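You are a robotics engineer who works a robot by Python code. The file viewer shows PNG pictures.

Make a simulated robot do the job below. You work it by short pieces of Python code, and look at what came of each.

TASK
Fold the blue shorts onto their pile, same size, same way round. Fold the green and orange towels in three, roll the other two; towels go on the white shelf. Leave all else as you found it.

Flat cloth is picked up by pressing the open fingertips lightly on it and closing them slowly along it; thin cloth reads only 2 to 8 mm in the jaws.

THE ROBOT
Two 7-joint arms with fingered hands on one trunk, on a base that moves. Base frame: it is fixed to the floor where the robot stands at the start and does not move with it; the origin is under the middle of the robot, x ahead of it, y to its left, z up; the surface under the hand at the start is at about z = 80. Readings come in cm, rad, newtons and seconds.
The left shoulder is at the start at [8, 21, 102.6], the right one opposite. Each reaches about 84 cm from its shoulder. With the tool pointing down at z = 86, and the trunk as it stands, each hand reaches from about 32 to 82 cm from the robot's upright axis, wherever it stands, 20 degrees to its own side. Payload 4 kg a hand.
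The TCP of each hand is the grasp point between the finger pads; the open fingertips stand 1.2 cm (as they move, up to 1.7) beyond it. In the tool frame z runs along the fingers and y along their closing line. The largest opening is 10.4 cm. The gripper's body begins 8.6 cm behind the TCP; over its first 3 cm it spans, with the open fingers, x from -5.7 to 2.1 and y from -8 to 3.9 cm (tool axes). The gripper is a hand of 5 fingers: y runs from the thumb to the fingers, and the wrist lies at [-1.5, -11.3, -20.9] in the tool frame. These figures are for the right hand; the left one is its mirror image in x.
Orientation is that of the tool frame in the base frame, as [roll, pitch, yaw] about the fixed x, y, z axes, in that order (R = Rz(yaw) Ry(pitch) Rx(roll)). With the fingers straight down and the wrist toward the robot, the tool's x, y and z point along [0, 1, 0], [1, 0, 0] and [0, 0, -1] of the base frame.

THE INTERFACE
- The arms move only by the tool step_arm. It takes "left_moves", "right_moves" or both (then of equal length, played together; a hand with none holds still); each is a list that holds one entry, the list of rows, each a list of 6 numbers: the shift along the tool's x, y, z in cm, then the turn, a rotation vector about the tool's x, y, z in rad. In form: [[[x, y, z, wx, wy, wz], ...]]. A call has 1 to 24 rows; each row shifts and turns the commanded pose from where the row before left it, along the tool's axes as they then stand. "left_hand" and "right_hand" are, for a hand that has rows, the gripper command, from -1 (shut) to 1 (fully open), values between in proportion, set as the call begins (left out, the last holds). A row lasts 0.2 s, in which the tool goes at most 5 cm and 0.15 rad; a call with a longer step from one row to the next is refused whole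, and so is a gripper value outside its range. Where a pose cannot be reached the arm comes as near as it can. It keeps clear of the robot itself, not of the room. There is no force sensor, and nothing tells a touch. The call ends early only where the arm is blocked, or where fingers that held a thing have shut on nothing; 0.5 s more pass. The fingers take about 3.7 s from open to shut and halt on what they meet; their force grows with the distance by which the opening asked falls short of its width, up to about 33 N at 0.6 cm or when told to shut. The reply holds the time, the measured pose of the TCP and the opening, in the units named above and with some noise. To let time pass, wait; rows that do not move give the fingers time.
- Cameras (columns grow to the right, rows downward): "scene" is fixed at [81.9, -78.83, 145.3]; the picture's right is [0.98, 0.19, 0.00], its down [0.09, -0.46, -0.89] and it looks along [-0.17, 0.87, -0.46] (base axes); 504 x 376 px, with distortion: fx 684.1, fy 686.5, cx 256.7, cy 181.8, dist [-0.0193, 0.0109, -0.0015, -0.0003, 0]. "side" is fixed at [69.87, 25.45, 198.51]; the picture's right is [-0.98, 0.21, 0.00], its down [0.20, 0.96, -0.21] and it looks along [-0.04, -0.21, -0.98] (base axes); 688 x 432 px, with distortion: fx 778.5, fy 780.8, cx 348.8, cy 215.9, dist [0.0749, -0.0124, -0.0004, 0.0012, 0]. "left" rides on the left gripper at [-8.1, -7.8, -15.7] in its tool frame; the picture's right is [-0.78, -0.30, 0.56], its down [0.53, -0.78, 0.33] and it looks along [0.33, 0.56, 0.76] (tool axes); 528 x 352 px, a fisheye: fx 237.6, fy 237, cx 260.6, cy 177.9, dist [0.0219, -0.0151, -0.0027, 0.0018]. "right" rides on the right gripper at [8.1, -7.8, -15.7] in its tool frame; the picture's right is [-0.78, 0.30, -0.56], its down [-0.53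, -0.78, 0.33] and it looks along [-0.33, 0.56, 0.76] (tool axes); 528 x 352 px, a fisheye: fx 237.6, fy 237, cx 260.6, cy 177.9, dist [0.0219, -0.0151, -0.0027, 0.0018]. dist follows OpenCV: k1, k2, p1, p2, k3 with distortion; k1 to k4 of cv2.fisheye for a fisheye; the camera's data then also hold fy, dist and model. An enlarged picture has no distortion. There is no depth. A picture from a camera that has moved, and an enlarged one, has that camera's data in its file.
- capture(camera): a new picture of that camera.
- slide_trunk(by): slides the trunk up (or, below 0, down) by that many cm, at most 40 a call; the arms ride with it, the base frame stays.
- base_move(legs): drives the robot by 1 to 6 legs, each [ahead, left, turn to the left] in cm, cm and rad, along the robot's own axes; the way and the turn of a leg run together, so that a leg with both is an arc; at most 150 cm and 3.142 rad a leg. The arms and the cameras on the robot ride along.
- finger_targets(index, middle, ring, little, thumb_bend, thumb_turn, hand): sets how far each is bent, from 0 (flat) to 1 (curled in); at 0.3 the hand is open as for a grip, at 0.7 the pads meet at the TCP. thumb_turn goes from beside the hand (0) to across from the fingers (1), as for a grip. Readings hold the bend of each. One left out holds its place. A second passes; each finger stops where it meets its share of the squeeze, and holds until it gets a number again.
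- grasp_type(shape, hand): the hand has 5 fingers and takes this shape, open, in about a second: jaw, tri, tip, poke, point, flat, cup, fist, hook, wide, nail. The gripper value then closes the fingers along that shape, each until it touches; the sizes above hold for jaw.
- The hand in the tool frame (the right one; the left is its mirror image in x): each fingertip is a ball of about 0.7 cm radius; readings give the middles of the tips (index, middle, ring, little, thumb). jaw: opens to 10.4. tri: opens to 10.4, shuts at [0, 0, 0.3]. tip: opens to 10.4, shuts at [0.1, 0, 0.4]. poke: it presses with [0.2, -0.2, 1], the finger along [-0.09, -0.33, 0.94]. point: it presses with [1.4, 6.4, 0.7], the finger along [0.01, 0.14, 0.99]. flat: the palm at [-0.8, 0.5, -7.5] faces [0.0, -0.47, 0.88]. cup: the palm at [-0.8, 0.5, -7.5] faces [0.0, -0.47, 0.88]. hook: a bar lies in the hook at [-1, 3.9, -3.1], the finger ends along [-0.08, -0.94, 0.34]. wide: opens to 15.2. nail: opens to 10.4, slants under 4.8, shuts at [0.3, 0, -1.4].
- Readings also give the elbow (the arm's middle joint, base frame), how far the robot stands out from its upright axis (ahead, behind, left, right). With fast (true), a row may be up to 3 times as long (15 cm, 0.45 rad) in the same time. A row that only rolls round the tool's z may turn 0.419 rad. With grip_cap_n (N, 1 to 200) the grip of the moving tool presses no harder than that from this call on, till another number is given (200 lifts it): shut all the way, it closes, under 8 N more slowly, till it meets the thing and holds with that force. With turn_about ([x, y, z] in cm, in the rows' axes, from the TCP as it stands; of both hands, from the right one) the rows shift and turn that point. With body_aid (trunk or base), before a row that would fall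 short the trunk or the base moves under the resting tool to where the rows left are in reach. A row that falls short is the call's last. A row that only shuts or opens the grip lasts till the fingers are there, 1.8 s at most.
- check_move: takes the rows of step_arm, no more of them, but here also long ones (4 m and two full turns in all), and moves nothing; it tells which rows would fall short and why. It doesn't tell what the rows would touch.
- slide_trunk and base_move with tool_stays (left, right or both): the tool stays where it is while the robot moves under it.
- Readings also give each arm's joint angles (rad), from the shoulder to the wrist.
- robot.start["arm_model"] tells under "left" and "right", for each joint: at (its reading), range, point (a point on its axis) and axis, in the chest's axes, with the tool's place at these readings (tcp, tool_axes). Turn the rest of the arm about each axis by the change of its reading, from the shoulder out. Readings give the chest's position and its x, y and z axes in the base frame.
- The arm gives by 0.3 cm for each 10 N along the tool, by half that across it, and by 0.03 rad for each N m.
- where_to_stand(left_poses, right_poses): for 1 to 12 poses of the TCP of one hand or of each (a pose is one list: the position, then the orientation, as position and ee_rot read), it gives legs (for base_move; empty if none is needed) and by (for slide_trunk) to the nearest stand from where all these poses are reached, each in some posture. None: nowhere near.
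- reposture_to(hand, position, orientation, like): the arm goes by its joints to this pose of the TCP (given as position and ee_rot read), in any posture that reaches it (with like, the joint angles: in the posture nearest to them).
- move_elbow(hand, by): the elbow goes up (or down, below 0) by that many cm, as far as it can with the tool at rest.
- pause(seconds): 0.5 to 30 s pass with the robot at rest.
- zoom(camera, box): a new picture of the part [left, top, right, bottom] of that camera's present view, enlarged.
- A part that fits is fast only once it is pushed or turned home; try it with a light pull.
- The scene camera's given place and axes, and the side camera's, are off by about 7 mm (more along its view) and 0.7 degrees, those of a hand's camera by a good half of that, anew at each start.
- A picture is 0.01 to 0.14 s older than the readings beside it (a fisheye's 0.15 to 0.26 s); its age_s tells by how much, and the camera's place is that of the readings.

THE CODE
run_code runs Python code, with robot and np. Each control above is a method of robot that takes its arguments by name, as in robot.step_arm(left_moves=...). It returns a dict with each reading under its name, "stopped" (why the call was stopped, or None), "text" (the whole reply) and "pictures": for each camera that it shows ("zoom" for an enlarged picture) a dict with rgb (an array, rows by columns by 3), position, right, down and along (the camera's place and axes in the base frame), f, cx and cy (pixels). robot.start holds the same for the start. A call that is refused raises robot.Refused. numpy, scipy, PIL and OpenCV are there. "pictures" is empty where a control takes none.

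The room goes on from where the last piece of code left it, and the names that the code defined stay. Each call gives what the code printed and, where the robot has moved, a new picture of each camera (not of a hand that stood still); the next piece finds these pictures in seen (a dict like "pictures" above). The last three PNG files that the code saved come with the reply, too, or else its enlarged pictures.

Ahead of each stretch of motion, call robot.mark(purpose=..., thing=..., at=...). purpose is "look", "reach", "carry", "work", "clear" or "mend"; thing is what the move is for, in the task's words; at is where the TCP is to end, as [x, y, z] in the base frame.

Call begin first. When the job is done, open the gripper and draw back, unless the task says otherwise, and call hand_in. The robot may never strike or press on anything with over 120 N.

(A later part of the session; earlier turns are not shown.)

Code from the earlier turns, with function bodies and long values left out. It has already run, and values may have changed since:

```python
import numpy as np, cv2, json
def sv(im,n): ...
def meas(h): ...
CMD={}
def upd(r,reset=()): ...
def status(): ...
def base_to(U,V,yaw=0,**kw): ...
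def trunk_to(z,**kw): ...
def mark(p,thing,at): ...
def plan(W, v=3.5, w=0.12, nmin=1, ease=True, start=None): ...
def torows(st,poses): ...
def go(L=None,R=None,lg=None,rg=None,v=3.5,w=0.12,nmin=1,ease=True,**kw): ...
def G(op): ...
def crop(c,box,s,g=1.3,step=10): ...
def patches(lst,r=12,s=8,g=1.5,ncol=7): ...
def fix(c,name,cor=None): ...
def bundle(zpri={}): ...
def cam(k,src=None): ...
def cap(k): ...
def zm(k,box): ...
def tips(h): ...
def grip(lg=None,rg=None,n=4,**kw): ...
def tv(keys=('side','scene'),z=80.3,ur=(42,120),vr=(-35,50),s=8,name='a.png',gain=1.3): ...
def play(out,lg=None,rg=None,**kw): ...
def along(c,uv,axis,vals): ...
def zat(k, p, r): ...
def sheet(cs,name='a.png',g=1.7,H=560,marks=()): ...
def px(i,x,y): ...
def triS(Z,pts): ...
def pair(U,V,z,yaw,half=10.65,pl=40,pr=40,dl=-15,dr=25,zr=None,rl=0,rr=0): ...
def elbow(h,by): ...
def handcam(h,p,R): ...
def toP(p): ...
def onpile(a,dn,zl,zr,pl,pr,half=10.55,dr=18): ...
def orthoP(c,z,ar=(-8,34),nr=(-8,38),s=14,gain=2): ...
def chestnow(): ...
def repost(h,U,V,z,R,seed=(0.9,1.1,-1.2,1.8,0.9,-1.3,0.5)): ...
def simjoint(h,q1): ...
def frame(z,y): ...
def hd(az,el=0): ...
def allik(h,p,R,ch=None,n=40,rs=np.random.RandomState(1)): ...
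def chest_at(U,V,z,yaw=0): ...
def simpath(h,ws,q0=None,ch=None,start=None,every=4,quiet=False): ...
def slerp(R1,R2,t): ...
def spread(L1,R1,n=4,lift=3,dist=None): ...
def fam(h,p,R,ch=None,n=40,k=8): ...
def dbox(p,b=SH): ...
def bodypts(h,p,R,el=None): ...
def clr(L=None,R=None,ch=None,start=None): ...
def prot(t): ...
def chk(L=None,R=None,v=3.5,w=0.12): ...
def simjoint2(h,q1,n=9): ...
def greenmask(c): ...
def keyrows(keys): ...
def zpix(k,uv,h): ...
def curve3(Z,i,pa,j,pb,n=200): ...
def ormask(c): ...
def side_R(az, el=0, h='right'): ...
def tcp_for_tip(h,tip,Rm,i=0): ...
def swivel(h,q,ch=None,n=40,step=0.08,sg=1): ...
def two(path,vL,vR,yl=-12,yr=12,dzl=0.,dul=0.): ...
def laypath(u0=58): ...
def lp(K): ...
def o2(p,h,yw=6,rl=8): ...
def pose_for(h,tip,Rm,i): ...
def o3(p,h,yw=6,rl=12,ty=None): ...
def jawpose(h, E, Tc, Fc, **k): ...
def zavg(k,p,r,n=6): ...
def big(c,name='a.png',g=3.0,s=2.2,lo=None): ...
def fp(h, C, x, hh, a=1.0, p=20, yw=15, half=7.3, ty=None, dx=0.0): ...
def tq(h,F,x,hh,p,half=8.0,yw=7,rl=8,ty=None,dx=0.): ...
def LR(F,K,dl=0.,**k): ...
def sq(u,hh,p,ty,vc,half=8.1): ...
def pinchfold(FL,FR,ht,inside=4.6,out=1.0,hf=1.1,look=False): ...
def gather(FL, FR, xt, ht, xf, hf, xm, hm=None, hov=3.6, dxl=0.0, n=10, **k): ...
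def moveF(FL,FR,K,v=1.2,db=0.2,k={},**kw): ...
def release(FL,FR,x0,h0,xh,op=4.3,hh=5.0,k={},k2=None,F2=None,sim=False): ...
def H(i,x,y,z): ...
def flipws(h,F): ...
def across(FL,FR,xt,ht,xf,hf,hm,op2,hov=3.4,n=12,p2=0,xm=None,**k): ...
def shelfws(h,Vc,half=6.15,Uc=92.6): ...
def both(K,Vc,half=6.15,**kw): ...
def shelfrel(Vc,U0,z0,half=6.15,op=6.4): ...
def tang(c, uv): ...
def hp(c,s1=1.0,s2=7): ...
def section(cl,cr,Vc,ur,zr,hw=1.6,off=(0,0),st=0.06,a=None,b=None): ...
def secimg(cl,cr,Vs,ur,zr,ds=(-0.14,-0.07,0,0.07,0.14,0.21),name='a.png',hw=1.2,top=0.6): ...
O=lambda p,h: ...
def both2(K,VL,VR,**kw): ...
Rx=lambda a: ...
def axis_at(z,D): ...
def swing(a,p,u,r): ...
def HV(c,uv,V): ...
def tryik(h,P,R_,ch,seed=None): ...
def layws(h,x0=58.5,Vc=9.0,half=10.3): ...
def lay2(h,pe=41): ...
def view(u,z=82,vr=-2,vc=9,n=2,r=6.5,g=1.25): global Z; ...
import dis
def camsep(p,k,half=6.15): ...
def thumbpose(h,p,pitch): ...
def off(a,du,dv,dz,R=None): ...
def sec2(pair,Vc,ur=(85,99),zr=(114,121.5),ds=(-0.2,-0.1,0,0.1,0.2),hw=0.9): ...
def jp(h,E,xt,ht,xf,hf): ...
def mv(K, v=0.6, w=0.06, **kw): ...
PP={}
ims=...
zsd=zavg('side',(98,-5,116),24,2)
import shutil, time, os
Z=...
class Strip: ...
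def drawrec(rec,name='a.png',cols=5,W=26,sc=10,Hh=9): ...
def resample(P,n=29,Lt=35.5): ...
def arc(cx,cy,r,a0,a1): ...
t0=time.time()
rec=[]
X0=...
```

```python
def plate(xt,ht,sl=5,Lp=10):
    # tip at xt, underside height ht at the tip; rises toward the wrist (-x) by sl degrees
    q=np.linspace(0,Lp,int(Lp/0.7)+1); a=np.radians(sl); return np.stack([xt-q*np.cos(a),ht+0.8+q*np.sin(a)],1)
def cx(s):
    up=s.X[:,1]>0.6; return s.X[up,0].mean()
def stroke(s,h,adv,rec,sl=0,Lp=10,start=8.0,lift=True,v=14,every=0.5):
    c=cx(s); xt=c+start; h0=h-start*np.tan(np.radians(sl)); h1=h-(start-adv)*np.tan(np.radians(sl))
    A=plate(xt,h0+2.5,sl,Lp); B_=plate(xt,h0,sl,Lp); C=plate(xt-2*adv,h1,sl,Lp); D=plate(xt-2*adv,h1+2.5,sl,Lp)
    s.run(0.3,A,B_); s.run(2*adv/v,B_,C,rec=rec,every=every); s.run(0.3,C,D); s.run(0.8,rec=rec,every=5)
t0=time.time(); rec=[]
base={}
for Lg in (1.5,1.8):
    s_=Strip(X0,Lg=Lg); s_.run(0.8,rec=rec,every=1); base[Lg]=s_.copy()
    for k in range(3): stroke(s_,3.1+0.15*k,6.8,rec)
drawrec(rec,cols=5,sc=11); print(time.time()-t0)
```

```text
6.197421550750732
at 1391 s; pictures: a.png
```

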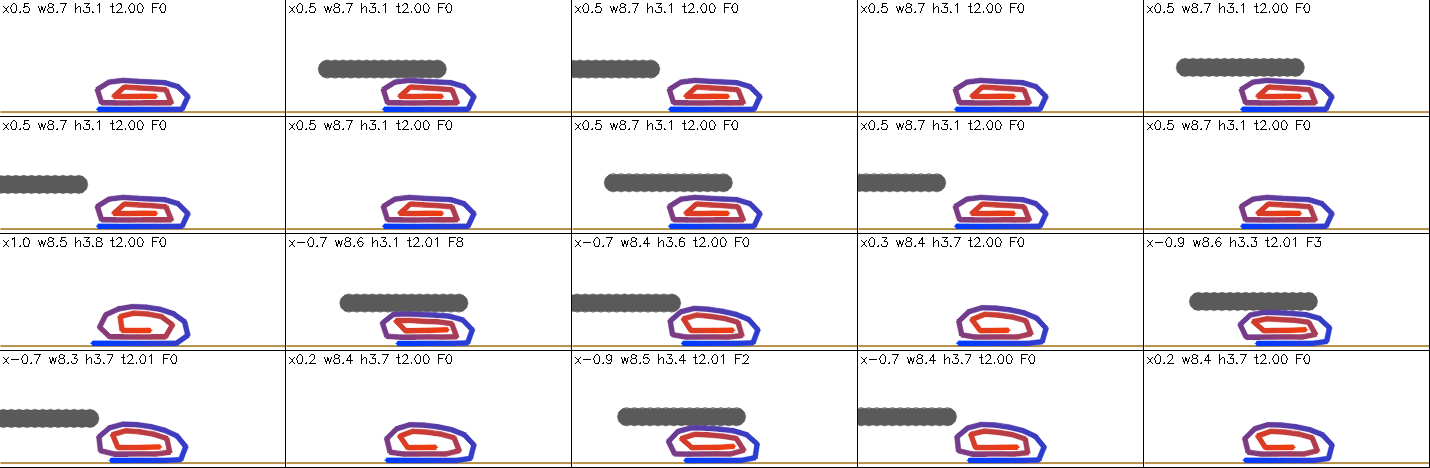

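```python
t0=time.time(); rec=[]
s0=Strip(X0,Lg=1.68); s0.run(0.8); print(s0.info())
for (h,sl) in ((2.85,0),(2.6,0),(2.2,15),(1.4,30)):
    s_=s0.copy()
    if sl==0: stroke(s_,h,7,rec,every=0.25)
    else:
        c=cx(s_); xt=c+6
        A=plate(xt+1,h+2,sl); B_=plate(xt+1,h-1,sl); C=plate(xt-9,h+0.5,sl); D=plate(xt-9,h+4,sl)
        s_.run(0.3,A,B_); s_.run(1.0,B_,C,rec=rec,every=0.25); s_.run(0.3,C,D); s_.run(0.8,rec=rec,every=5)
drawrec(rec,cols=5,sc=11); print(time.time()-t0)
```

```text
w8.5 h3.4 t2.00 F0
4.57222843170166
at 1391 s; pictures: a.png
```

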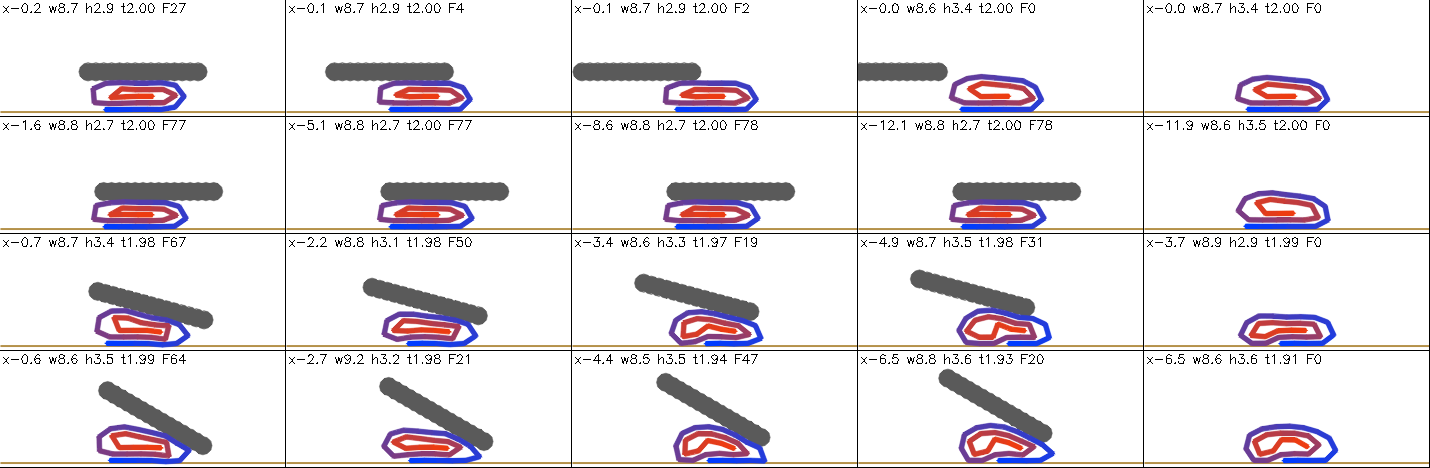

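```python
def spiral(R0,gap,Lt=35.5,rmin=0.55,lead=1.5):
    P=[(-lead,0.25)]; a=-np.pi/2; r=R0; c=(0,R0+0.25); L_=0
    while L_<Lt+3:
        p=(c[0]+r*np.cos(a),c[1]+r*np.sin(a)); L_+=np.hypot(p[0]-P[-1][0],p[1]-P[-1][1]); P.append(p); a+=0.05; r=max(rmin,r-gap*0.05/2/np.pi)
    return resample(P)
rec=[]
for gap in (0.63,0.8):
  for R0 in (2.75,2.9,3.05,3.2,3.4):
    try:
        s_=Strip(spiral(R0,gap),Lg=1.68); s_.run(1.0,rec=rec,every=2)
    except Exception as e: print(R0,gap,e)
drawrec(rec,cols=5,sc=18,W=15)
```

```text
at 1391 s; pictures: a.png
```

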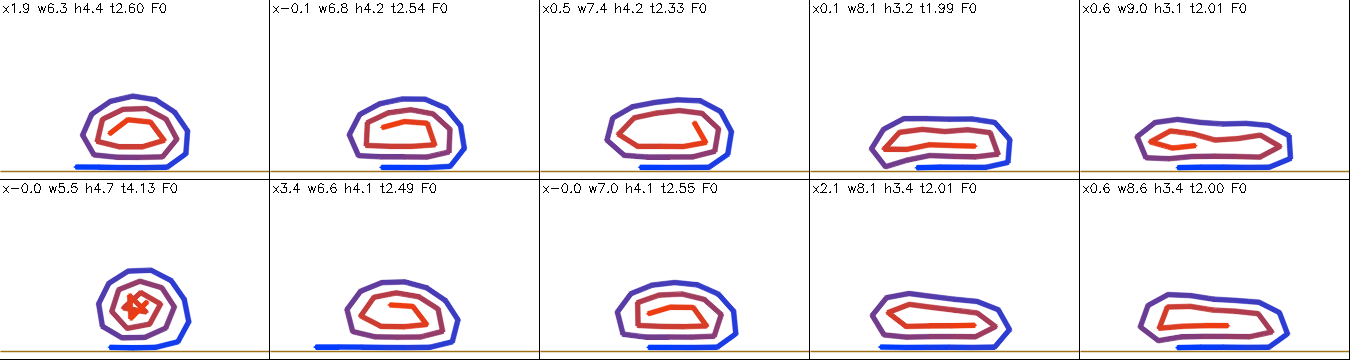

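```python
def jaw(x,h,p,gap):
    a=np.radians(p); y=np.array([np.cos(a),np.sin(a)]); zb=np.array([-np.sin(a),np.cos(a)]); c=np.array([x,h]); d=gap/2+0.7
    sp=max(0.05,0.42-0.04*gap)
    return np.array([c-y*(d+sp*q)+zb*q for q in (0,0.8,1.6,2.4,3.2)]+[c+y*(d+sp*q*1.3)+zb*q for q in (0,0.8,1.6,2.4,3.2)])
def squeeze(s,C):
    X=s.X; E=X[1:]-X[:-1]; D=C[:,None]-X[None,:-1]; a=np.clip((D*E).sum(2)/(E*E).sum(1),0,1); d=np.linalg.norm(D-a[...,None]*E,axis=2)
    pen=np.clip(0.92-d,0,None).sum(1)*s.kc*0.5/981; return min(pen[:5].sum(),pen[5:].sum())
class Hand:
    def __init__(H_,s,st,rec): H_.s=s; H_.st=list(st); H_.rec=rec
    def to(H_,x=None,h=None,p=None,gap=None,v=9,show=True):
        n=[a if b is None else b for a,b in zip(H_.st,(x,h,p,gap))]; A=jaw(*H_.st); B_=jaw(*n); Tt=max(0.05,np.linalg.norm(B_-A,axis=1)[[0,5]].max()/v)
        H_.s.run(Tt,A,B_,r=0.7,rec=H_.rec if show else None,every=9); H_.st=n
    def close(H_,F=70,gmin=0.2,dh=0,dx=0,dp=0):
        g0=H_.st[3]; x0,h0,p0=H_.st[:3]
        while H_.st[3]>gmin and (squeeze(H_.s,jaw(*H_.st))<F or H_.st[3]>3.2):
            g=H_.st[3]-0.15; f=min(1,(g0-g)/max(0.5,g0-1.5)); H_.to(x=x0+dx*f,h=h0+dh*f,p=p0+dp*f,gap=g,v=3,show=False)
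        H_.to()
    def away(H_):
        H_.to(h=H_.st[1]+4,x=H_.st[0]-2,show=False); H_.s.run(0.8,rec=H_.rec,every=9)
def info2(s):
    E=np.diff(s.X,axis=0); a=np.unwrap(np.arctan2(E[:,1],E[:,0])); up=s.X[:,1]>0.6
    return dict(w=np.ptp(s.X[up,0])+0.45,W=np.ptp(s.X[:,0])+0.45,h=s.X[:,1].max()+0.22,t=(a[-1]-a[0])/2/np.pi)
t0=time.time(); rec=[]
sW=Strip(spiral(3.2,0.8),Lg=1.68); sW.run(1.0); sW.X[:,0]-=sW.X[sW.X[:,1]>0.6,0].min()-0.22
print(info2(sW),sW.X[0])
for (xc,g0,h0) in ((2.6,2.4,2.9),(3.0,3.6,2.6),(3.4,4.6,2.4)):
    s_=sW.copy(); Hd=Hand(s_,(xc,6,3,g0),rec); Hd.to(h=h0); Hd.close(); Hd.to(x=xc+1.5,h=6.0,p=10); Hd.to(x=xc+4,h=6.2,p=15); Hd.to(x=xc+3.6,h=4.6,p=22)
    Hd.to(x=xc+1.5,h=4.0,p=38); Hd.to(x=Hd.st[0]+0.9,h=Hd.st[1]+0.8,gap=Hd.st[3]+2.5); Hd.away(); print(info2(s_),Hd.st)
drawrec(rec,cols=8,sc=12,W=15); print(time.time()-t0)
```

```text
{'w': np.float64(8.077855597014272), 'W': np.float64(8.077855597014272), 'h': np.float64(3.4405323330037243), 't': np.float64(2.0068481747145035)} [0.69 0.25]
{'w': np.float64(8.040317684413877), 'W': np.float64(8.040317684413877), 'h': np.float64(3.4613566364391035), 't': np.float64(2.0102401771339276)} [3.0, 8.8, 38, 4.15]
{'w': np.float64(7.940408222733913), 'W': np.float64(7.940408222733913), 'h': np.float64(3.5071856798578422), 't': np.float64(2.0086224371452945)} [3.4000000000000004, 8.8, 38, 5.65]
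{'w': np.float64(7.8535552973336795), 'W': np.float64(9.20844203494432), 'h': np.float64(3.447073193902459), 't': np.float64(2.002323055835321)} [3.8000000000000007, 8.8, 38, 5.6]
4.661408185958862
at 1391 s; pictures: a.png
```

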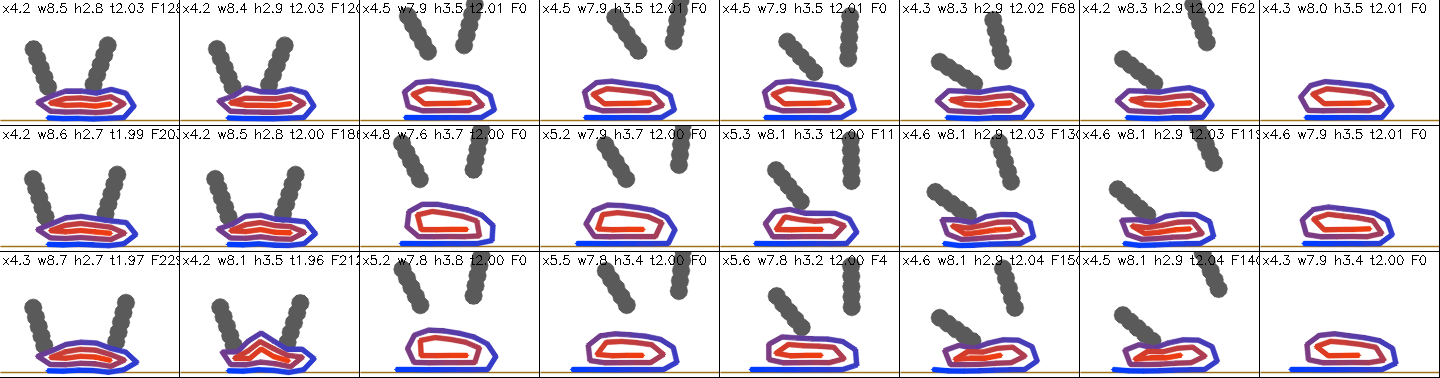

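```python
def squeeze(s,C):
    X=s.X; E=X[1:]-X[:-1]; D=C[:,None]-X[None,:-1]; a=np.clip((D*E).sum(2)/(E*E).sum(1),0,1); Dn=D-a[...,None]*E; d=np.linalg.norm(Dn,axis=2)
    y=(C[5]-C[0])/np.linalg.norm(C[5]-C[0]); f=(np.clip(0.92-d,0,None)*(Dn@y)/d).sum(1)*s.kc*0.5/981; return min(-f[:5].sum(),f[5:].sum())
t0=time.time(); rec=[]
for (xc,g0,h0,dh) in ((2.6,2.4,2.8,0.2),(3.0,3.6,2.6,0.3),(3.4,4.6,2.4,0.3),(3.0,5.5,2.2,0.8)):
    s_=sW.copy(); Hd=Hand(s_,(xc,6,3,g0),rec); Hd.to(h=h0); Hd.close(F=150,dh=dh); Hd.to(x=xc+1.5,h=6.0,p=10); Hd.to(x=xc+4,h=6.2,p=15); Hd.to(x=xc+3.6,h=4.6,p=22)
    Hd.to(x=xc+1.5,h=4.0,p=38); g=Hd.st[3]; Hd.to(x=Hd.st[0]+0.9,h=Hd.st[1]+0.8,gap=Hd.st[3]+2.5); Hd.away(); print({k:round(float(v),2) for k,v in info2(s_).items()},g)
drawrec(rec,cols=8,sc=12,W=15); print(time.time()-t0)
```

```text
{'w': 8.06, 'W': 9.07, 'h': 3.36, 't': 2.0} 0.1500000000000006
{'w': 8.01, 'W': 8.43, 'h': 3.53, 't': 1.55} 0.6000000000000015
{'w': 8.05, 'W': 8.05, 'h': 3.47, 't': 1.92} 0.8500000000000004
{'w': 8.27, 'W': 9.15, 'h': 3.66, 't': 2.0} 0.6999999999999985
8.099132776260376
at 1391 s; pictures: a.png
```

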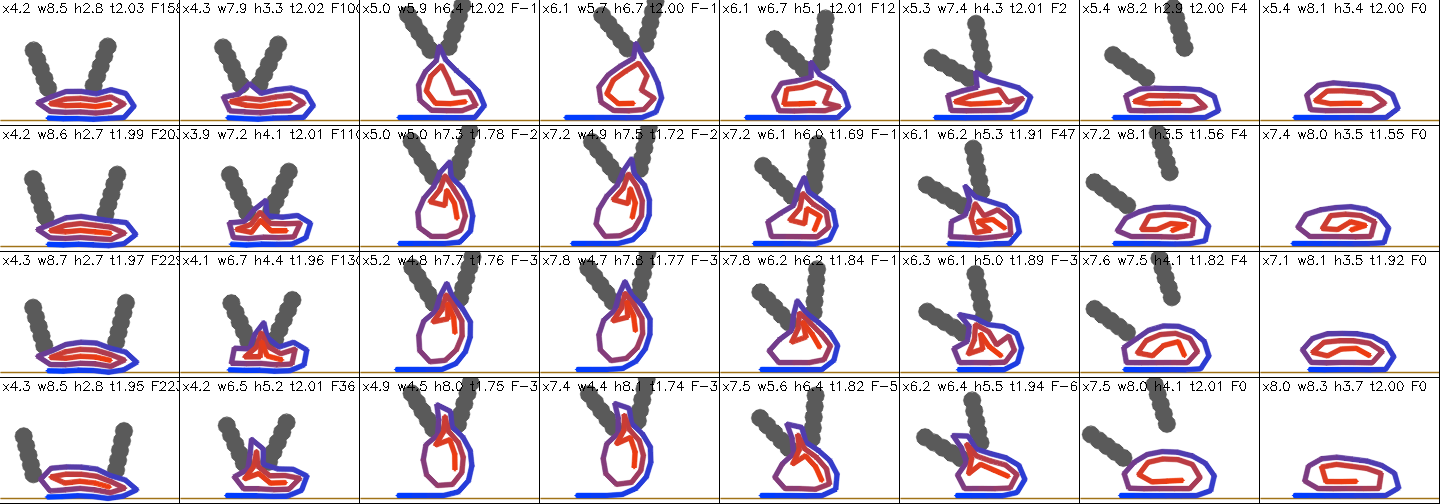

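```python
t0=time.time(); rec=[]
for (xc,g0,h0,dh,adv) in ((4.0,2.2,2.8,0.2,6.0),(5.0,2.2,2.8,0.2,7.5),(5.8,2.2,2.7,0.2,9.0),(4.6,3.2,2.7,0.3,7.5),(5.6,3.2,2.5,0.3,9.0)):
    s_=sW.copy(); Hd=Hand(s_,(xc,6,3,g0),rec); Hd.to(h=h0,show=False); Hd.close(F=150,dh=dh); Hd.to(x=xc,h=6.0,p=10); Hd.to(x=xc-adv*0.4,h=5.9,p=22); Hd.to(x=xc-adv*0.8,h=4.6,p=33)
    Hd.to(x=xc-adv,h=3.0,p=41); Hd.to(x=xc-adv+2.5); g=Hd.st[3]; Hd.to(x=Hd.st[0]+0.3,h=Hd.st[1]+0.8,gap=Hd.st[3]+2.5); Hd.to(x=Hd.st[0]-2.5,show=False); Hd.away(); print({k:round(float(v),2) for k,v in info2(s_).items()},g)
drawrec(rec,cols=8,sc=12,W=15); print(time.time()-t0)
```

```text
{'w': 8.09, 'W': 8.89, 'h': 3.37, 't': 2.0} 0.10000000000000078
{'w': 8.13, 'W': 8.13, 'h': 3.43, 't': 2.01} 0.10000000000000078
{'w': 8.08, 'W': 8.08, 'h': 3.41, 't': 2.01} 0.10000000000000078
{'w': 7.96, 'W': 7.96, 'h': 3.54, 't': 2.51} 0.05000000000000132
{'w': 8.13, 'W': 8.13, 'h': 3.58, 't': 2.52} 0.05000000000000132
9.767032146453857
at 1391 s; pictures: a.png
```

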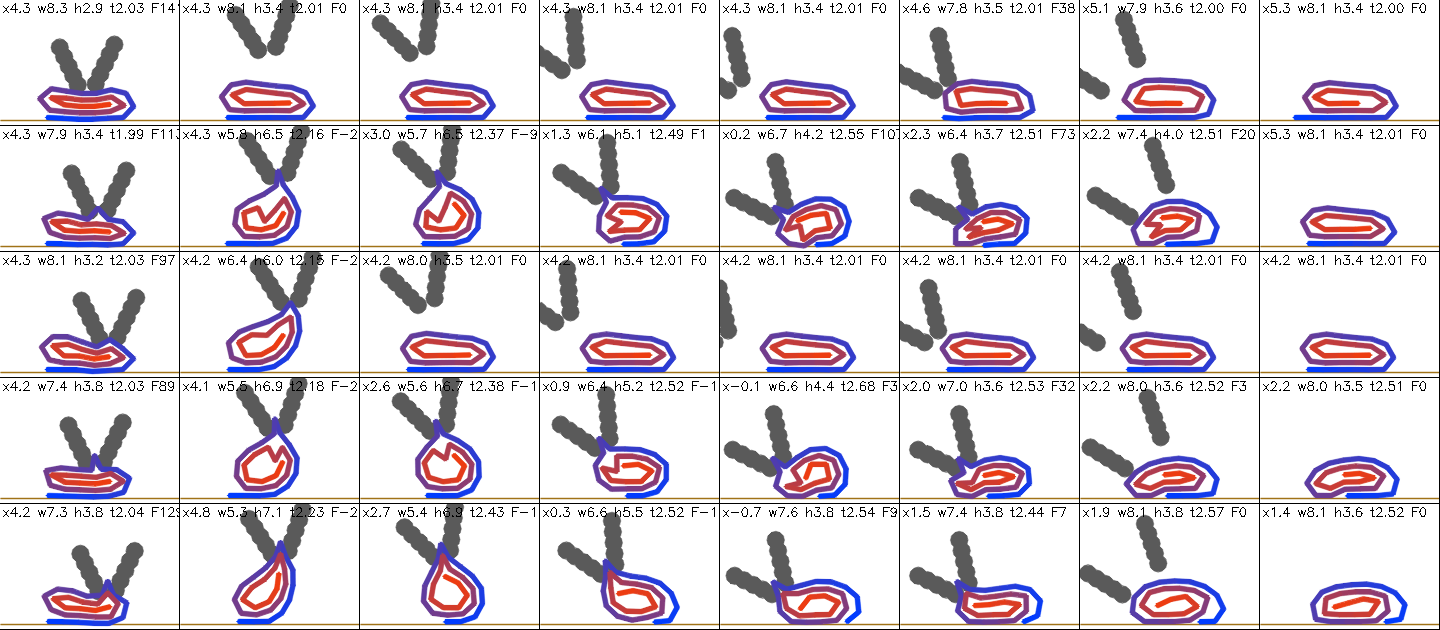

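```python
def geo(s):
    up=s.X[:,1]>0.6; return s.X[up,0].min()-0.22, s.X[up,0].max()+0.22, s.X[:,1].max()+0.22
def jawtc(Tc,Fc):
    Tc=np.array(Tc,float); Fc=np.array(Fc,float); d=Fc-Tc; m=(Tc+Fc)/2; return (m[0],m[1],np.degrees(np.arctan2(d[1],d[0])),np.hypot(*d)-1.4)
def m_release(Hd):
    x0,h0=Hd.st[:2]
    for a,b in (((x0-1.5,h0-0.7),(x0+0.5,h0+1.1)),((x0-4.4,h0-0.3),(x0-0.4,h0+2.4))): Hd.to(*jawtc(a,b),show=False)
    Hd.away()
def m_flip(s,rec,inside=2.5,ht=1.6,hf=1.1,hl=6.3,xl=-4.5,xe=-10.5,he=3.0,rel=True):
    n,F,h=geo(s); st=jawtc((F-inside,ht),(F+1.0,hf)); Hd=Hand(s,(st[0],st[1]+3.5,st[2],st[3]),rec); Hd.to(h=st[1],show=False); Hd.close(F=150)
    Hd.to(x=F-1.2,h=3.4,p=4,show=False); Hd.to(x=F-2.6,h=hl-0.8,p=13,show=False); Hd.to(x=F+xl,h=hl,p=22)
    r=xl-xe; Hd.to(x=F+xl-0.5*r,h=hl-0.25*(hl-he),p=31,show=False); Hd.to(x=F+xl-0.85*r,h=hl-0.65*(hl-he),p=37,show=False); Hd.to(x=F+xe,h=he,p=41)
    if rel: m_release(Hd)
    return Hd
def fold0(f,Lg):
    s_=Strip(resample([(-(35.5-f-1.6),0.25)]+arc(0,1.25,1.0,-90,90)+[(-20,2.25)]),Lg=Lg); s_.run(0.8); return s_
t0=time.time(); rec=[]
for Lg in (1.68,1.9):
  for f in (6.0,7.0):
    s_=fold0(f,Lg); rec.append((s_.X.copy(),None,0,s_.info()))
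    if geo(s_)[2]<1: continue
    m_flip(s_,rec,inside=2.2,ht=1.3,hl=6.0,xl=-4.0,xe=-9.5,he=2.6)
    m_flip(s_,rec,hl=6.3,xl=-4.5,xe=-10.5,he=3.0)
    m_flip(s_,rec,ht=1.9,hl=6.8,xl=-5,xe=-11.5,he=3.3); print(Lg,f,{k:round(float(v),2) for k,v in info2(s_).items()})
drawrec(rec,cols=13,sc=9,W=13); print(time.time()-t0)
```

```text
1.68 6.0 {'w': 6.49, 'W': 23.76, 'h': 2.72, 't': 1.0}
1.68 7.0 {'w': 6.72, 'W': 23.76, 'h': 2.62, 't': 1.0}
1.9 6.0 {'w': 6.63, 'W': 28.33, 'h': 2.05, 't': 0.5}
1.9 7.0 {'w': 6.43, 'W': 24.47, 'h': 3.12, 't': 1.0}
20.821624040603638
at 1391 s; pictures: a.png
```

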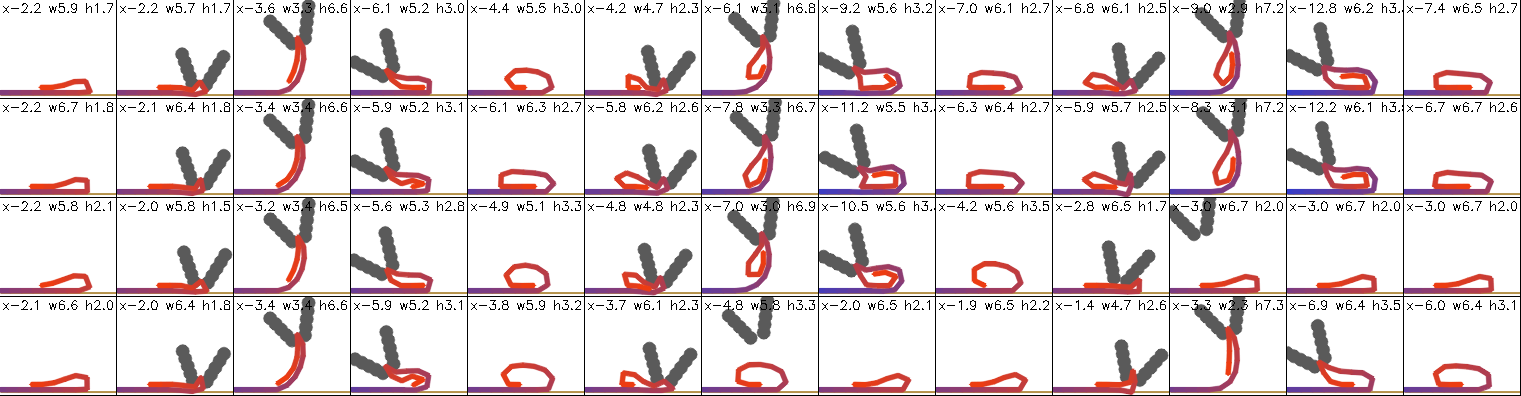

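```python
class Two:
    def __init__(H_,s,rec): H_.s=s; H_.st=[None,None]; H_.rec=rec
    def C(H_,sts): return np.vstack([jaw(*(a if a is not None else (0,30,0,1))) for a in sts])
    def set(H_,i,st): H_.st[i]=list(st)
    def to(H_,i,x=None,h=None,p=None,gap=None,v=9,show=False):
        n=[None if a is None else list(a) for a in H_.st]; n[i]=[a if b is None else b for a,b in zip(H_.st[i],(x,h,p,gap))]; A=H_.C(H_.st); B_=H_.C(n)
        Tt=max(0.05,np.linalg.norm(B_-A,axis=1)[[0,5,10,15]].max()/v); H_.s.run(Tt,A,B_,r=0.7,rec=H_.rec if show else None,every=9); H_.st=n
    def close(H_,i,F=150,gmin=0.2):
        while H_.st[i][3]>gmin and (squeeze(H_.s,jaw(*H_.st[i]))<F or H_.st[i][3]>3.2): H_.to(i,gap=H_.st[i][3]-0.15,v=3)
    def release(H_,i):
        x0,h0=H_.st[i][:2]
        for a,b in (((x0-1.5,h0-0.7),(x0+0.5,h0+1.1)),((x0-4.4,h0-0.3),(x0-0.4,h0+2.4))): H_.to(i,*jawtc(a,b))
        H_.to(i,h=8); H_.st[i]=None
    def pinch(H_,i,inside,ht,hf=1.1,out=1.0):
        n,F,h=geo(H_.s); st=jawtc((F-inside,ht),(F+out,hf)); H_.set(i,(st[0],st[1]+3.5,st[2],st[3])); H_.to(i,h=st[1]); H_.close(i); H_.to(i,show=True); return F
    def arc(H_,i,F,hl,xl,xe,he):
        H_.to(i,x=F-1.2,h=3.4,p=4); H_.to(i,x=F-2.6,h=hl-0.8,p=13); H_.to(i,x=F+xl,h=hl,p=22,show=True); r=xl-xe
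        H_.to(i,x=F+xl-0.5*r,h=hl-0.25*(hl-he),p=31); H_.to(i,x=F+xl-0.85*r,h=hl-0.65*(hl-he),p=37); H_.to(i,x=F+xe,h=he,p=41,show=True)
t0=time.time(); rec=[]
for Lg,f,xs in ((1.68,7.0,(-9.5,-10.5,-11.3,-11.5)),(1.68,6.0,(-9.0,-10.0,-10.5,-11.0)),(1.9,7.0,(-9.5,-10.5,-11.3,-11.5))):
    s_=fold0(f,Lg); W=Two(s_,rec); i=0
    for k,(ins,ht,hl,xl,he) in enumerate(((2.2,1.3,5.6,-4,2.6),(2.5,1.6,6.0,-4.5,3.0),(2.6,2.0,6.4,-5,3.3),(2.8,2.4,6.6,-5,3.6))):
        F=W.pinch(i,ins,ht)
        if k: W.release(1-i)
        W.arc(i,F,hl,xl,xs[k],he); i=1-i
    W.release(1-i); s_.run(1.0,rec=rec,every=9); print(Lg,f,{k:round(float(v),2) for k,v in info2(s_).items()})
drawrec(rec,cols=7,sc=14,W=15); print(time.time()-t0)
```

```text
1.68 7.0 {'w': 7.71, 'W': 7.71, 'h': 3.65, 't': 2.51}
1.68 6.0 {'w': 6.81, 'W': 8.29, 'h': 4.18, 't': 2.48}
1.9 7.0 {'w': 8.03, 'W': 9.16, 'h': 3.5, 't': 2.01}
23.17704725265503
at 1391 s; pictures: a.png
```

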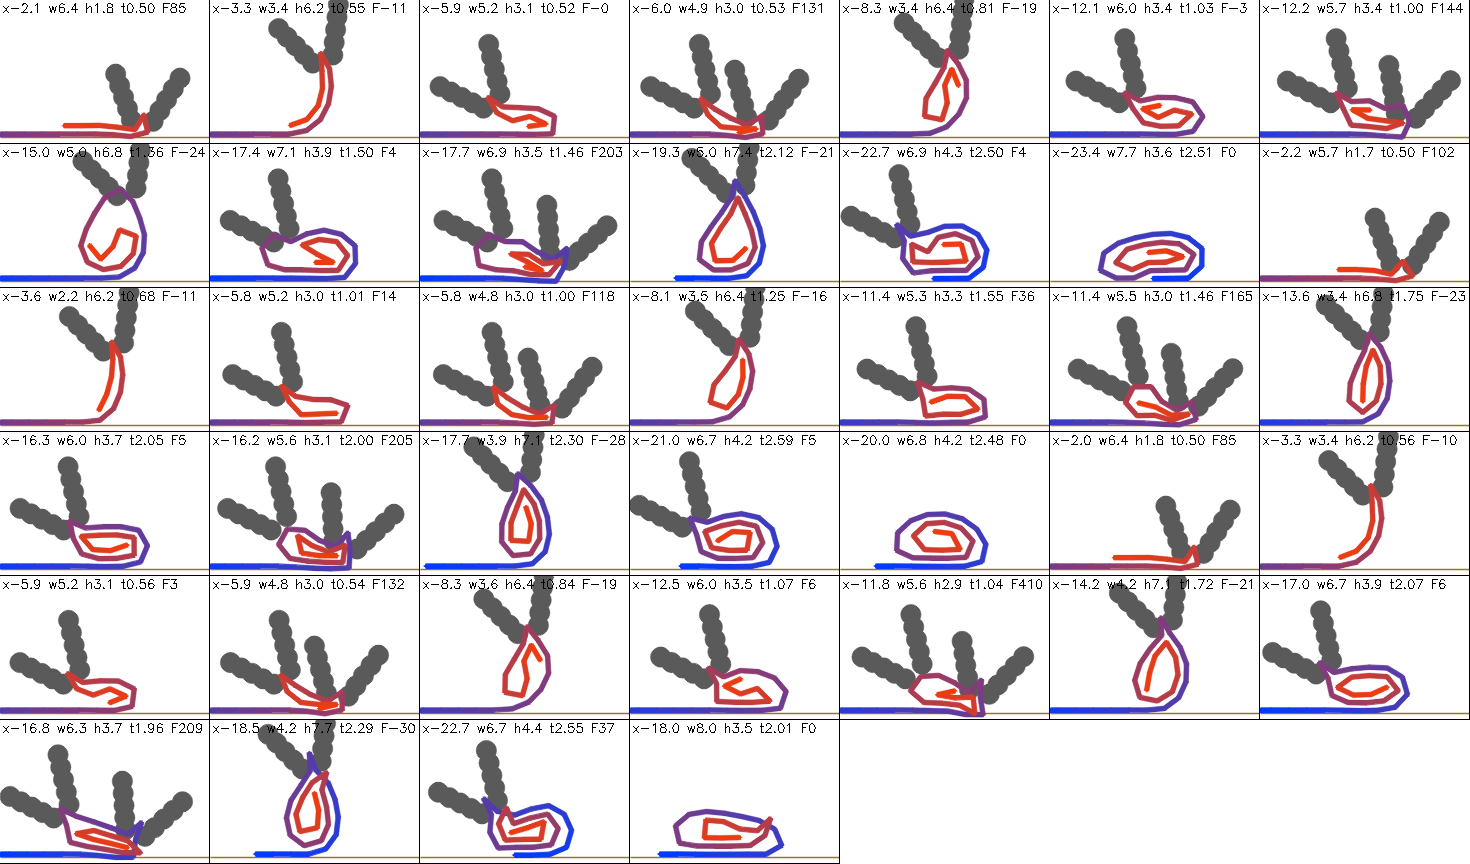

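```python
def spiral2(R0,gap,adv,Lt=35.5,rmin=0.55):
    # same spiral, rolled on by adv cm (lead 1.5 -> 1.5-adv)
    lead=1.5-adv; a=-np.pi/2+max(0,-lead)/R0; r=R0+gap*(adv if lead>0 else 1.5)/R0/2/np.pi; c=(0,r+0.25)
    P=[(-lead,0.25)] if lead>0 else [(c[0]+r*np.cos(a),c[1]+r*np.sin(a))]; L_=0; a+=0.01
    while L_<Lt+3:
        p=(c[0]+r*np.cos(a),c[1]+r*np.sin(a)); L_+=np.hypot(p[0]-P[-1][0],p[1]-P[-1][1]); P.append(p); a+=0.05; r=max(rmin,r-gap*0.05/2/np.pi)
    return resample(P)
rec=[]
for Lg in (1.68,1.8):
 for R0,gap in ((3.2,0.8),(3.1,0.7)):
  for adv in (-1.5,0,1.5,2.5,3.5,4.5):
    s_=Strip(spiral2(R0,gap,adv),Lg=Lg); s_.run(1.0,rec=rec,every=2)
drawrec(rec,cols=6,sc=16,W=14,Hh=7)
```

```text
at 1391 s; pictures: a.png
```

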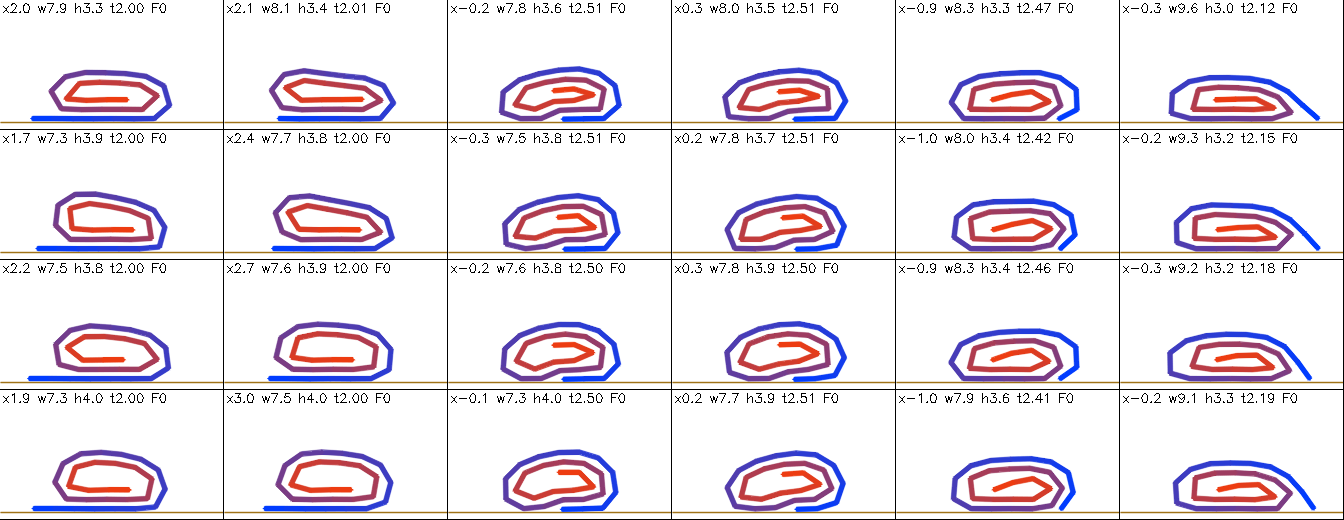

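```python
a=zavg('side',(92.5,3.5,116.5),4.2,5); b=zavg('scene',(90.5,-20.5,116.5),3.2,6)
A=np.clip(a['rgb']*1.35,0,255).astype(np.uint8); Bq=np.clip(255*(b['rgb']/255.)**0.55,0,255).astype(np.uint8)
A=cv2.resize(A,None,fx=1.5,fy=1.5,interpolation=cv2.INTER_CUBIC); Bq=cv2.resize(Bq,(A.shape[1],int(A.shape[1]*376/504)),interpolation=cv2.INTER_CUBIC)
sv(np.vstack([A,Bq]),'a.png')
```

```text
at 1399 s; pictures: a.png
```

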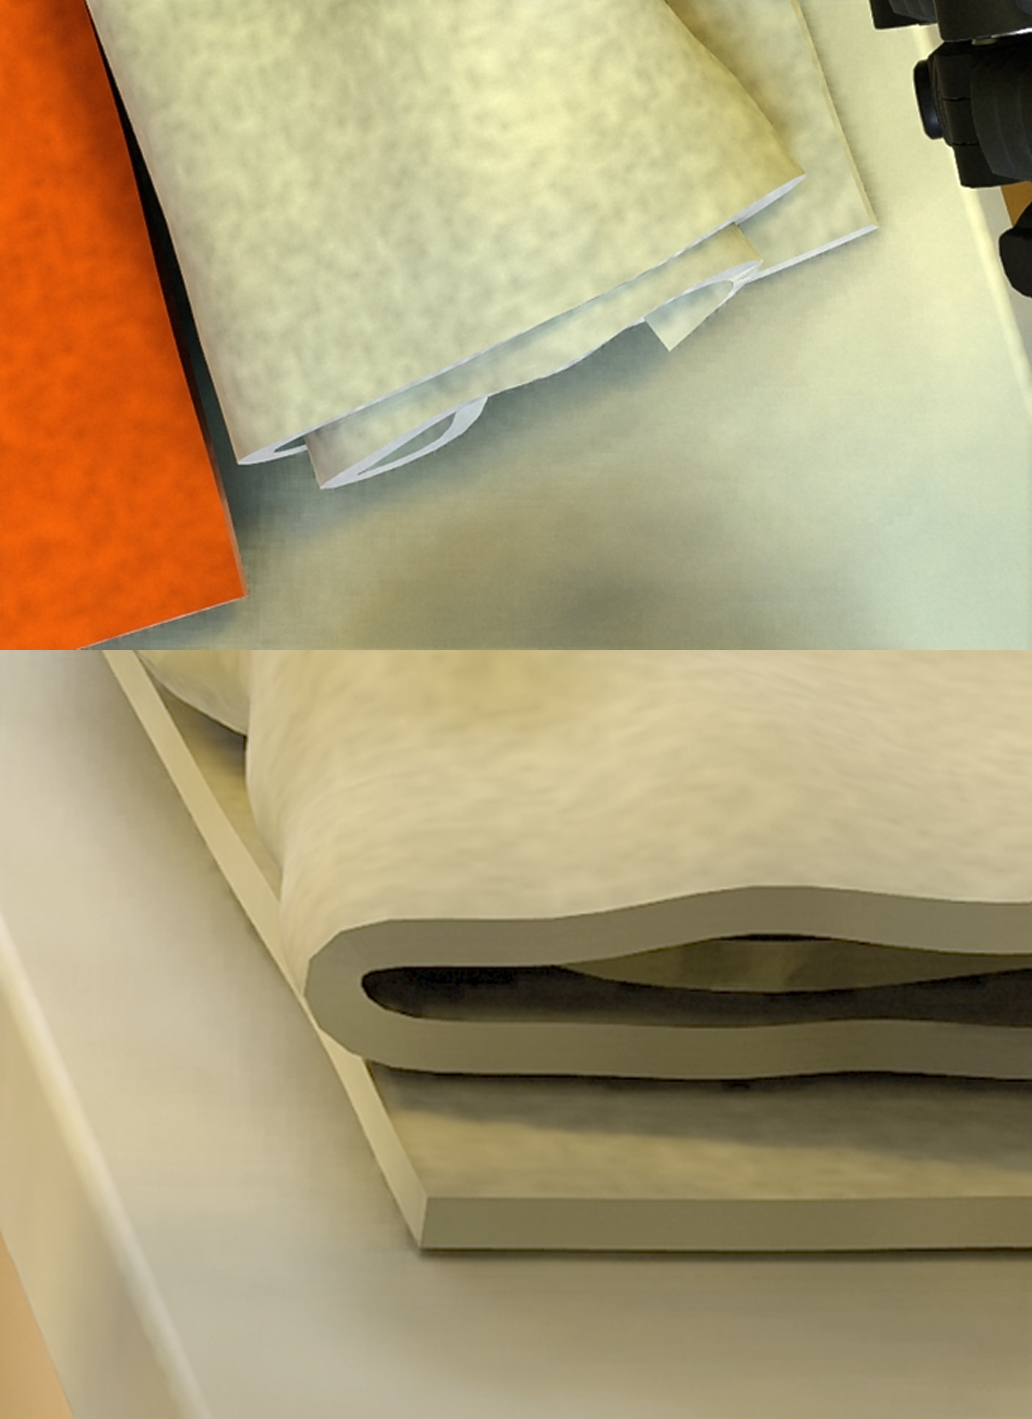

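```python
t0=time.time(); rec=[]
ORG=np.array([(9.0,0.8),(10,0.9),(11,0.9)])
_jaw0=jaw
class Hand2(Hand):
    def to(H_,x=None,h=None,p=None,gap=None,v=9,show=True):
        n=[a if b is None else b for a,b in zip(H_.st,(x,h,p,gap))]; A=np.vstack([jaw(*H_.st),ORG]); B_=np.vstack([jaw(*n),ORG]); Tt=max(0.05,np.linalg.norm(B_-A,axis=1)[[0,5]].max()/v)
        H_.s.run(Tt,A,B_,r=0.7,rec=H_.rec if show else None,every=9); H_.st=n
for (xc,g0,h0,dh,xe,he) in ((4.5,2.6,2.7,0.2,0.3,2.8),(4.5,3.2,2.6,0.3,0.3,2.8),(4.5,3.2,2.6,0.3,-0.7,2.8),(5.0,2.8,2.6,0.2,0.3,2.8),(4.0,3.2,2.6,0.3,0.3,2.8)):
    s_=sW.copy(); Hd=Hand2(s_,(xc,6,3,g0),rec); Hd.to(h=h0,show=False); Hd.close(F=150,dh=dh); Hd.to(x=xc+0.7,h=6.0,p=10,show=False); Hd.to(x=6.8,h=6.6,p=16); Hd.to(x=5.2,h=6.0,p=24,show=False); Hd.to(x=2.6,h=5.1,p=33)
    Hd.to(x=xe+0.5,h=3.8,p=39,show=False); Hd.to(x=xe,h=he,p=41); Hd.to(x=1.6); g=Hd.st[3]
    x0,h0_=Hd.st[:2]
    for a,b in (((x0-1.3,h0_-0.6),(x0+0.7,h0_+1.3)),((x0-4.2,h0_-0.2),(x0-0.2,h0_+2.5))): Hd.to(*jawtc(a,b),show=False)
    Hd.to(h=9,show=False); Hd.to(h=9.1,v=0.12); print({k:round(float(v),2) for k,v in info2(s_).items()},round(g,2),np.round(geo(s_),1),s_.X[0].round(1))
drawrec(rec,cols=6,sc=15,W=16); print(time.time()-t0)
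```

```text
{'w': 7.52, 'W': 7.52, 'h': 3.99, 't': 2.08} 0.05 [1.3 8.8 4. ] [2.9 0.2]
{'w': 7.68, 'W': 7.68, 'h': 3.67, 't': 2.51} 0.05 [0.1 7.8 3.7] [3.7 0.2]
{'w': 7.68, 'W': 7.68, 'h': 3.71, 't': 2.51} 0.05 [0.7 8.4 3.7] [4.4 0.2]
{'w': 7.67, 'W': 7.67, 'h': 3.62, 't': 2.51} 0.1 [0.4 8.  3.6] [4.3 0.2]
{'w': 7.56, 'W': 7.56, 'h': 3.88, 't': 2.49} 0.05 [-1.3  6.3  3.9] [1.3 0.2]
12.288335800170898
at 1399 s; pictures: a.png
```

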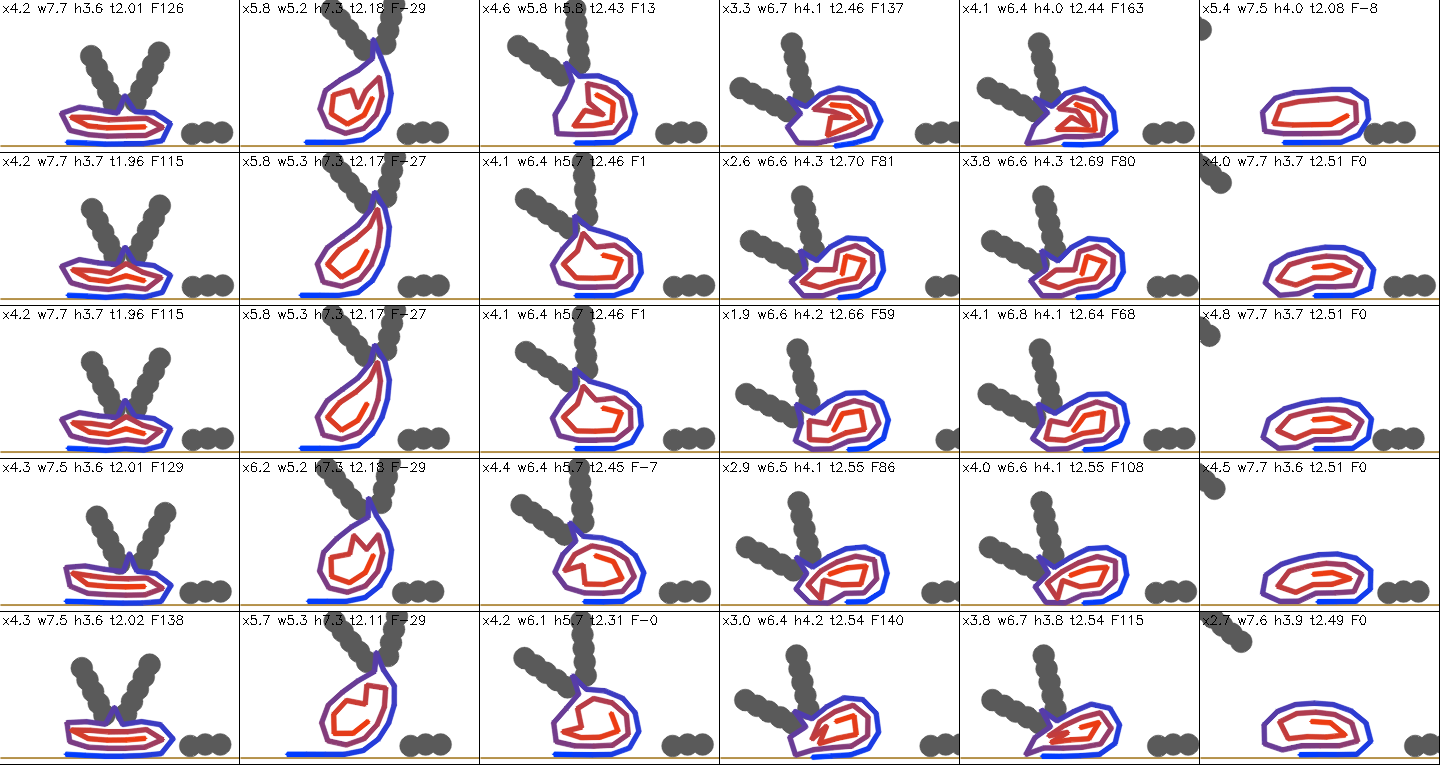

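```python
EL=(92.9,-0.4); ER=(93.4,-17.5)
Ls=[jp('left',EL,-4.5,8.3,-0.1,8.7),jp('left',EL,-2.15,5.6,2.15,5.8),jp('left',EL,-2.15,2.45,2.15,2.45)]
Rs=[jp('right',ER,-4.5,8.3,-0.1,8.7),jp('right',ER,-2.15,5.6,2.15,5.8),jp('right',ER,-2.15,2.35,2.15,2.35)]
mark('mend','white towel',Rs[-1][:3])
if chk(L=Ls,R=Rs) and clr(L=Ls,R=Rs)>2: go(L=Ls,R=Rs,v=1.3,w=0.06,nmin=18,lg=G(3.05),rg=G(3.05))
status(); print(tips('left').round(1)); print(tips('right').round(1)); view(92,117,vr=-19,vc=-9)
```

```text
Traceback (most recent call last):
  File "code444", line 3, in jp
    def jp(h,E,xt,ht,xf,hf): return jawpose(h,E,(xt,ht+ZS),(xf,hf+ZS),**ks)[0]
                                    ~~~~~~~^^^^^^^^^^^^^^^^^^^^^^^^^^^^^^^^
  File "code300", line 5, in jawpose
    Tc=np.array(Tc,float);Fc=np.array(Fc,float); d=Fc-Tc; p=np.degrees(np.arctan2(d[1],d[0])); Rm=o3(p,h,**k); m=(Tc+Fc)/2
                                                                                                  ~~^^^^^^^^^
  File "code300", line 2, in o3
    def o3(p,h,yw=6,rl=12,ty=None): s=1 if h=='right' else -1; return ori((TY if ty is None else ty)+s*yw,p,s*rl)
                                                                      ~~~^^^^^^^^^^^^^^^^^^^^^^^^^^^^^^^^^^^^^^^^
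  File "code7", line 17, in ori
    return RT@Rot.from_euler('z',yaw,degrees=True).as_matrix()@Rot.from_euler('x',roll,degrees=True).as_matrix()@Rot.from_euler('y',-pitch,degrees=True).as_matrix()@R0
           ~~~~~~~~~~~~~~~~~~~~~~~~~~~~~~~~~~~~~~~~~~~~~~~~~~~~~~~~~~~~~~~~~~~~~~~~~~~~~~~~~~~~~~~~~~~~~~~~~~~~~~~~~~~~~~~~~~~~~~~~~~~~~~~~~~~~~~~~~~~~~~~~~~~~~~~~~^~~
ValueError: matmul: Input operand 1 does not have enough dimensions (has 0, gufunc core with signature (n?,k),(k,m?)->(n?,m?) requires 1)
at 1399 s; pictures: none, as the robot has not moved
```

```python
R0=np.array([[0,1,0],[1,0,0],[0,0,-1.]]).T
import types
mine=set('X0 Lg s_ rec t0 base k h sl c xt A B_ C D s0 gap R0 e xc g0 h0 dh Hd g adv f xs W i ins ht hl xl he F a b Bq x0 h0_ xe sW ORG arc plate cx stroke spiral jaw squeeze geo resample drawrec info2 off mv jp PP ims Hand Two Strip fold0 l0 r0 L2 R2 z2 zs zl zr zsd nm v ks ZS kk ok r pts dis time os shutil'.split())
def gl(code):
    out={i.argval for i in dis.get_instructions(code) if i.opname=='LOAD_GLOBAL'}
    for c_ in code.co_consts:
        if isinstance(c_,types.CodeType): out|=gl(c_)
    return out
seen_=set(); todo=['status','tips','mark','jawpose','go','chk','clr','grip','view','zavg','tv','base_to','trunk_to','G','o3','sheet']
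while todo:
    n_=todo.pop()
    if n_ in seen_: continue
    seen_.add(n_); o_=globals().get(n_)
    if isinstance(o_,types.FunctionType) and o_.__globals__ is globals(): todo+=list(gl(o_.__code__))
print(sorted(seen_&mine))
print(np.abs(O(22,'left')-CMD['left'][1]).max(), np.abs(O(22,'right')-CMD['right'][1]).max())
```

```text
['R0']
3.191891195797325e-16 2.220446049250313e-16
at 1399 s; pictures: none, as the robot has not moved
```

```python
EL=(92.9,-0.4); ER=(93.4,-17.5)
Ls=[jp('left',EL,-4.5,8.3,-0.1,8.7),jp('left',EL,-2.15,5.6,2.15,5.8),jp('left',EL,-2.15,2.45,2.15,2.45)]
Rs=[jp('right',ER,-4.5,8.3,-0.1,8.7),jp('right',ER,-2.15,5.6,2.15,5.8),jp('right',ER,-2.15,2.35,2.15,2.35)]
mark('mend','white towel',Rs[-1][:3])
if chk(L=Ls,R=Rs) and clr(L=Ls,R=Rs)>2: go(L=Ls,R=Rs,v=1.3,w=0.06,nmin=20,lg=G(3.05),rg=G(3.05))
status(); print(tips('left').round(1)); print(tips('right').round(1)); view(92,117,vr=-19,vc=-9)
```

```text
8 rows; every row is in reach
left shelf clr [16.3 15.2 13.9 12.5 10.8  8.4  5.9  4.3] min 4.3 | table clr min 29.0
right shelf clr [16.3 15.1 13.9 12.5 10.8  8.5  5.8  4.2] min 4.2 | table clr min 28.8
t=1403.6 base U,V=31.6,-8.2 yaw 0.3 chest z 141.0
left T [ 92.79  -0.26 117.9 ] cmd-err [-0.12  0.08  0.36] rot err 0.008 open 2.94 q [-0.27  0.79  0.19  1.44  0.04 -1.56  0.07] elbow [ 59.   7. 119.]
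right T [ 93.25 -17.42 117.75] cmd-err [-0.15  0.14  0.31] rot err 0.009 open 3.05 q [-0.13  0.79  0.02  1.42  0.15 -1.55  0.11] elbow [ 59. -27. 118.]
[[ 95.   -1.2 117.6]
 [ 95.1   0.5 117.3]
 [ 95.3   2.2 117.4]
 [ 95.7   3.9 118.2]
 [ 90.5  -0.1 117.6]]
[[ 95.4 -16.5 117.5]
 [ 95.5 -18.1 117.2]
 [ 95.8 -19.8 117.3]
 [ 96.2 -21.6 118.1]
 [ 91.  -17.6 117.5]]
at 1404 s; pictures: scene, right, left, side, a.png
```

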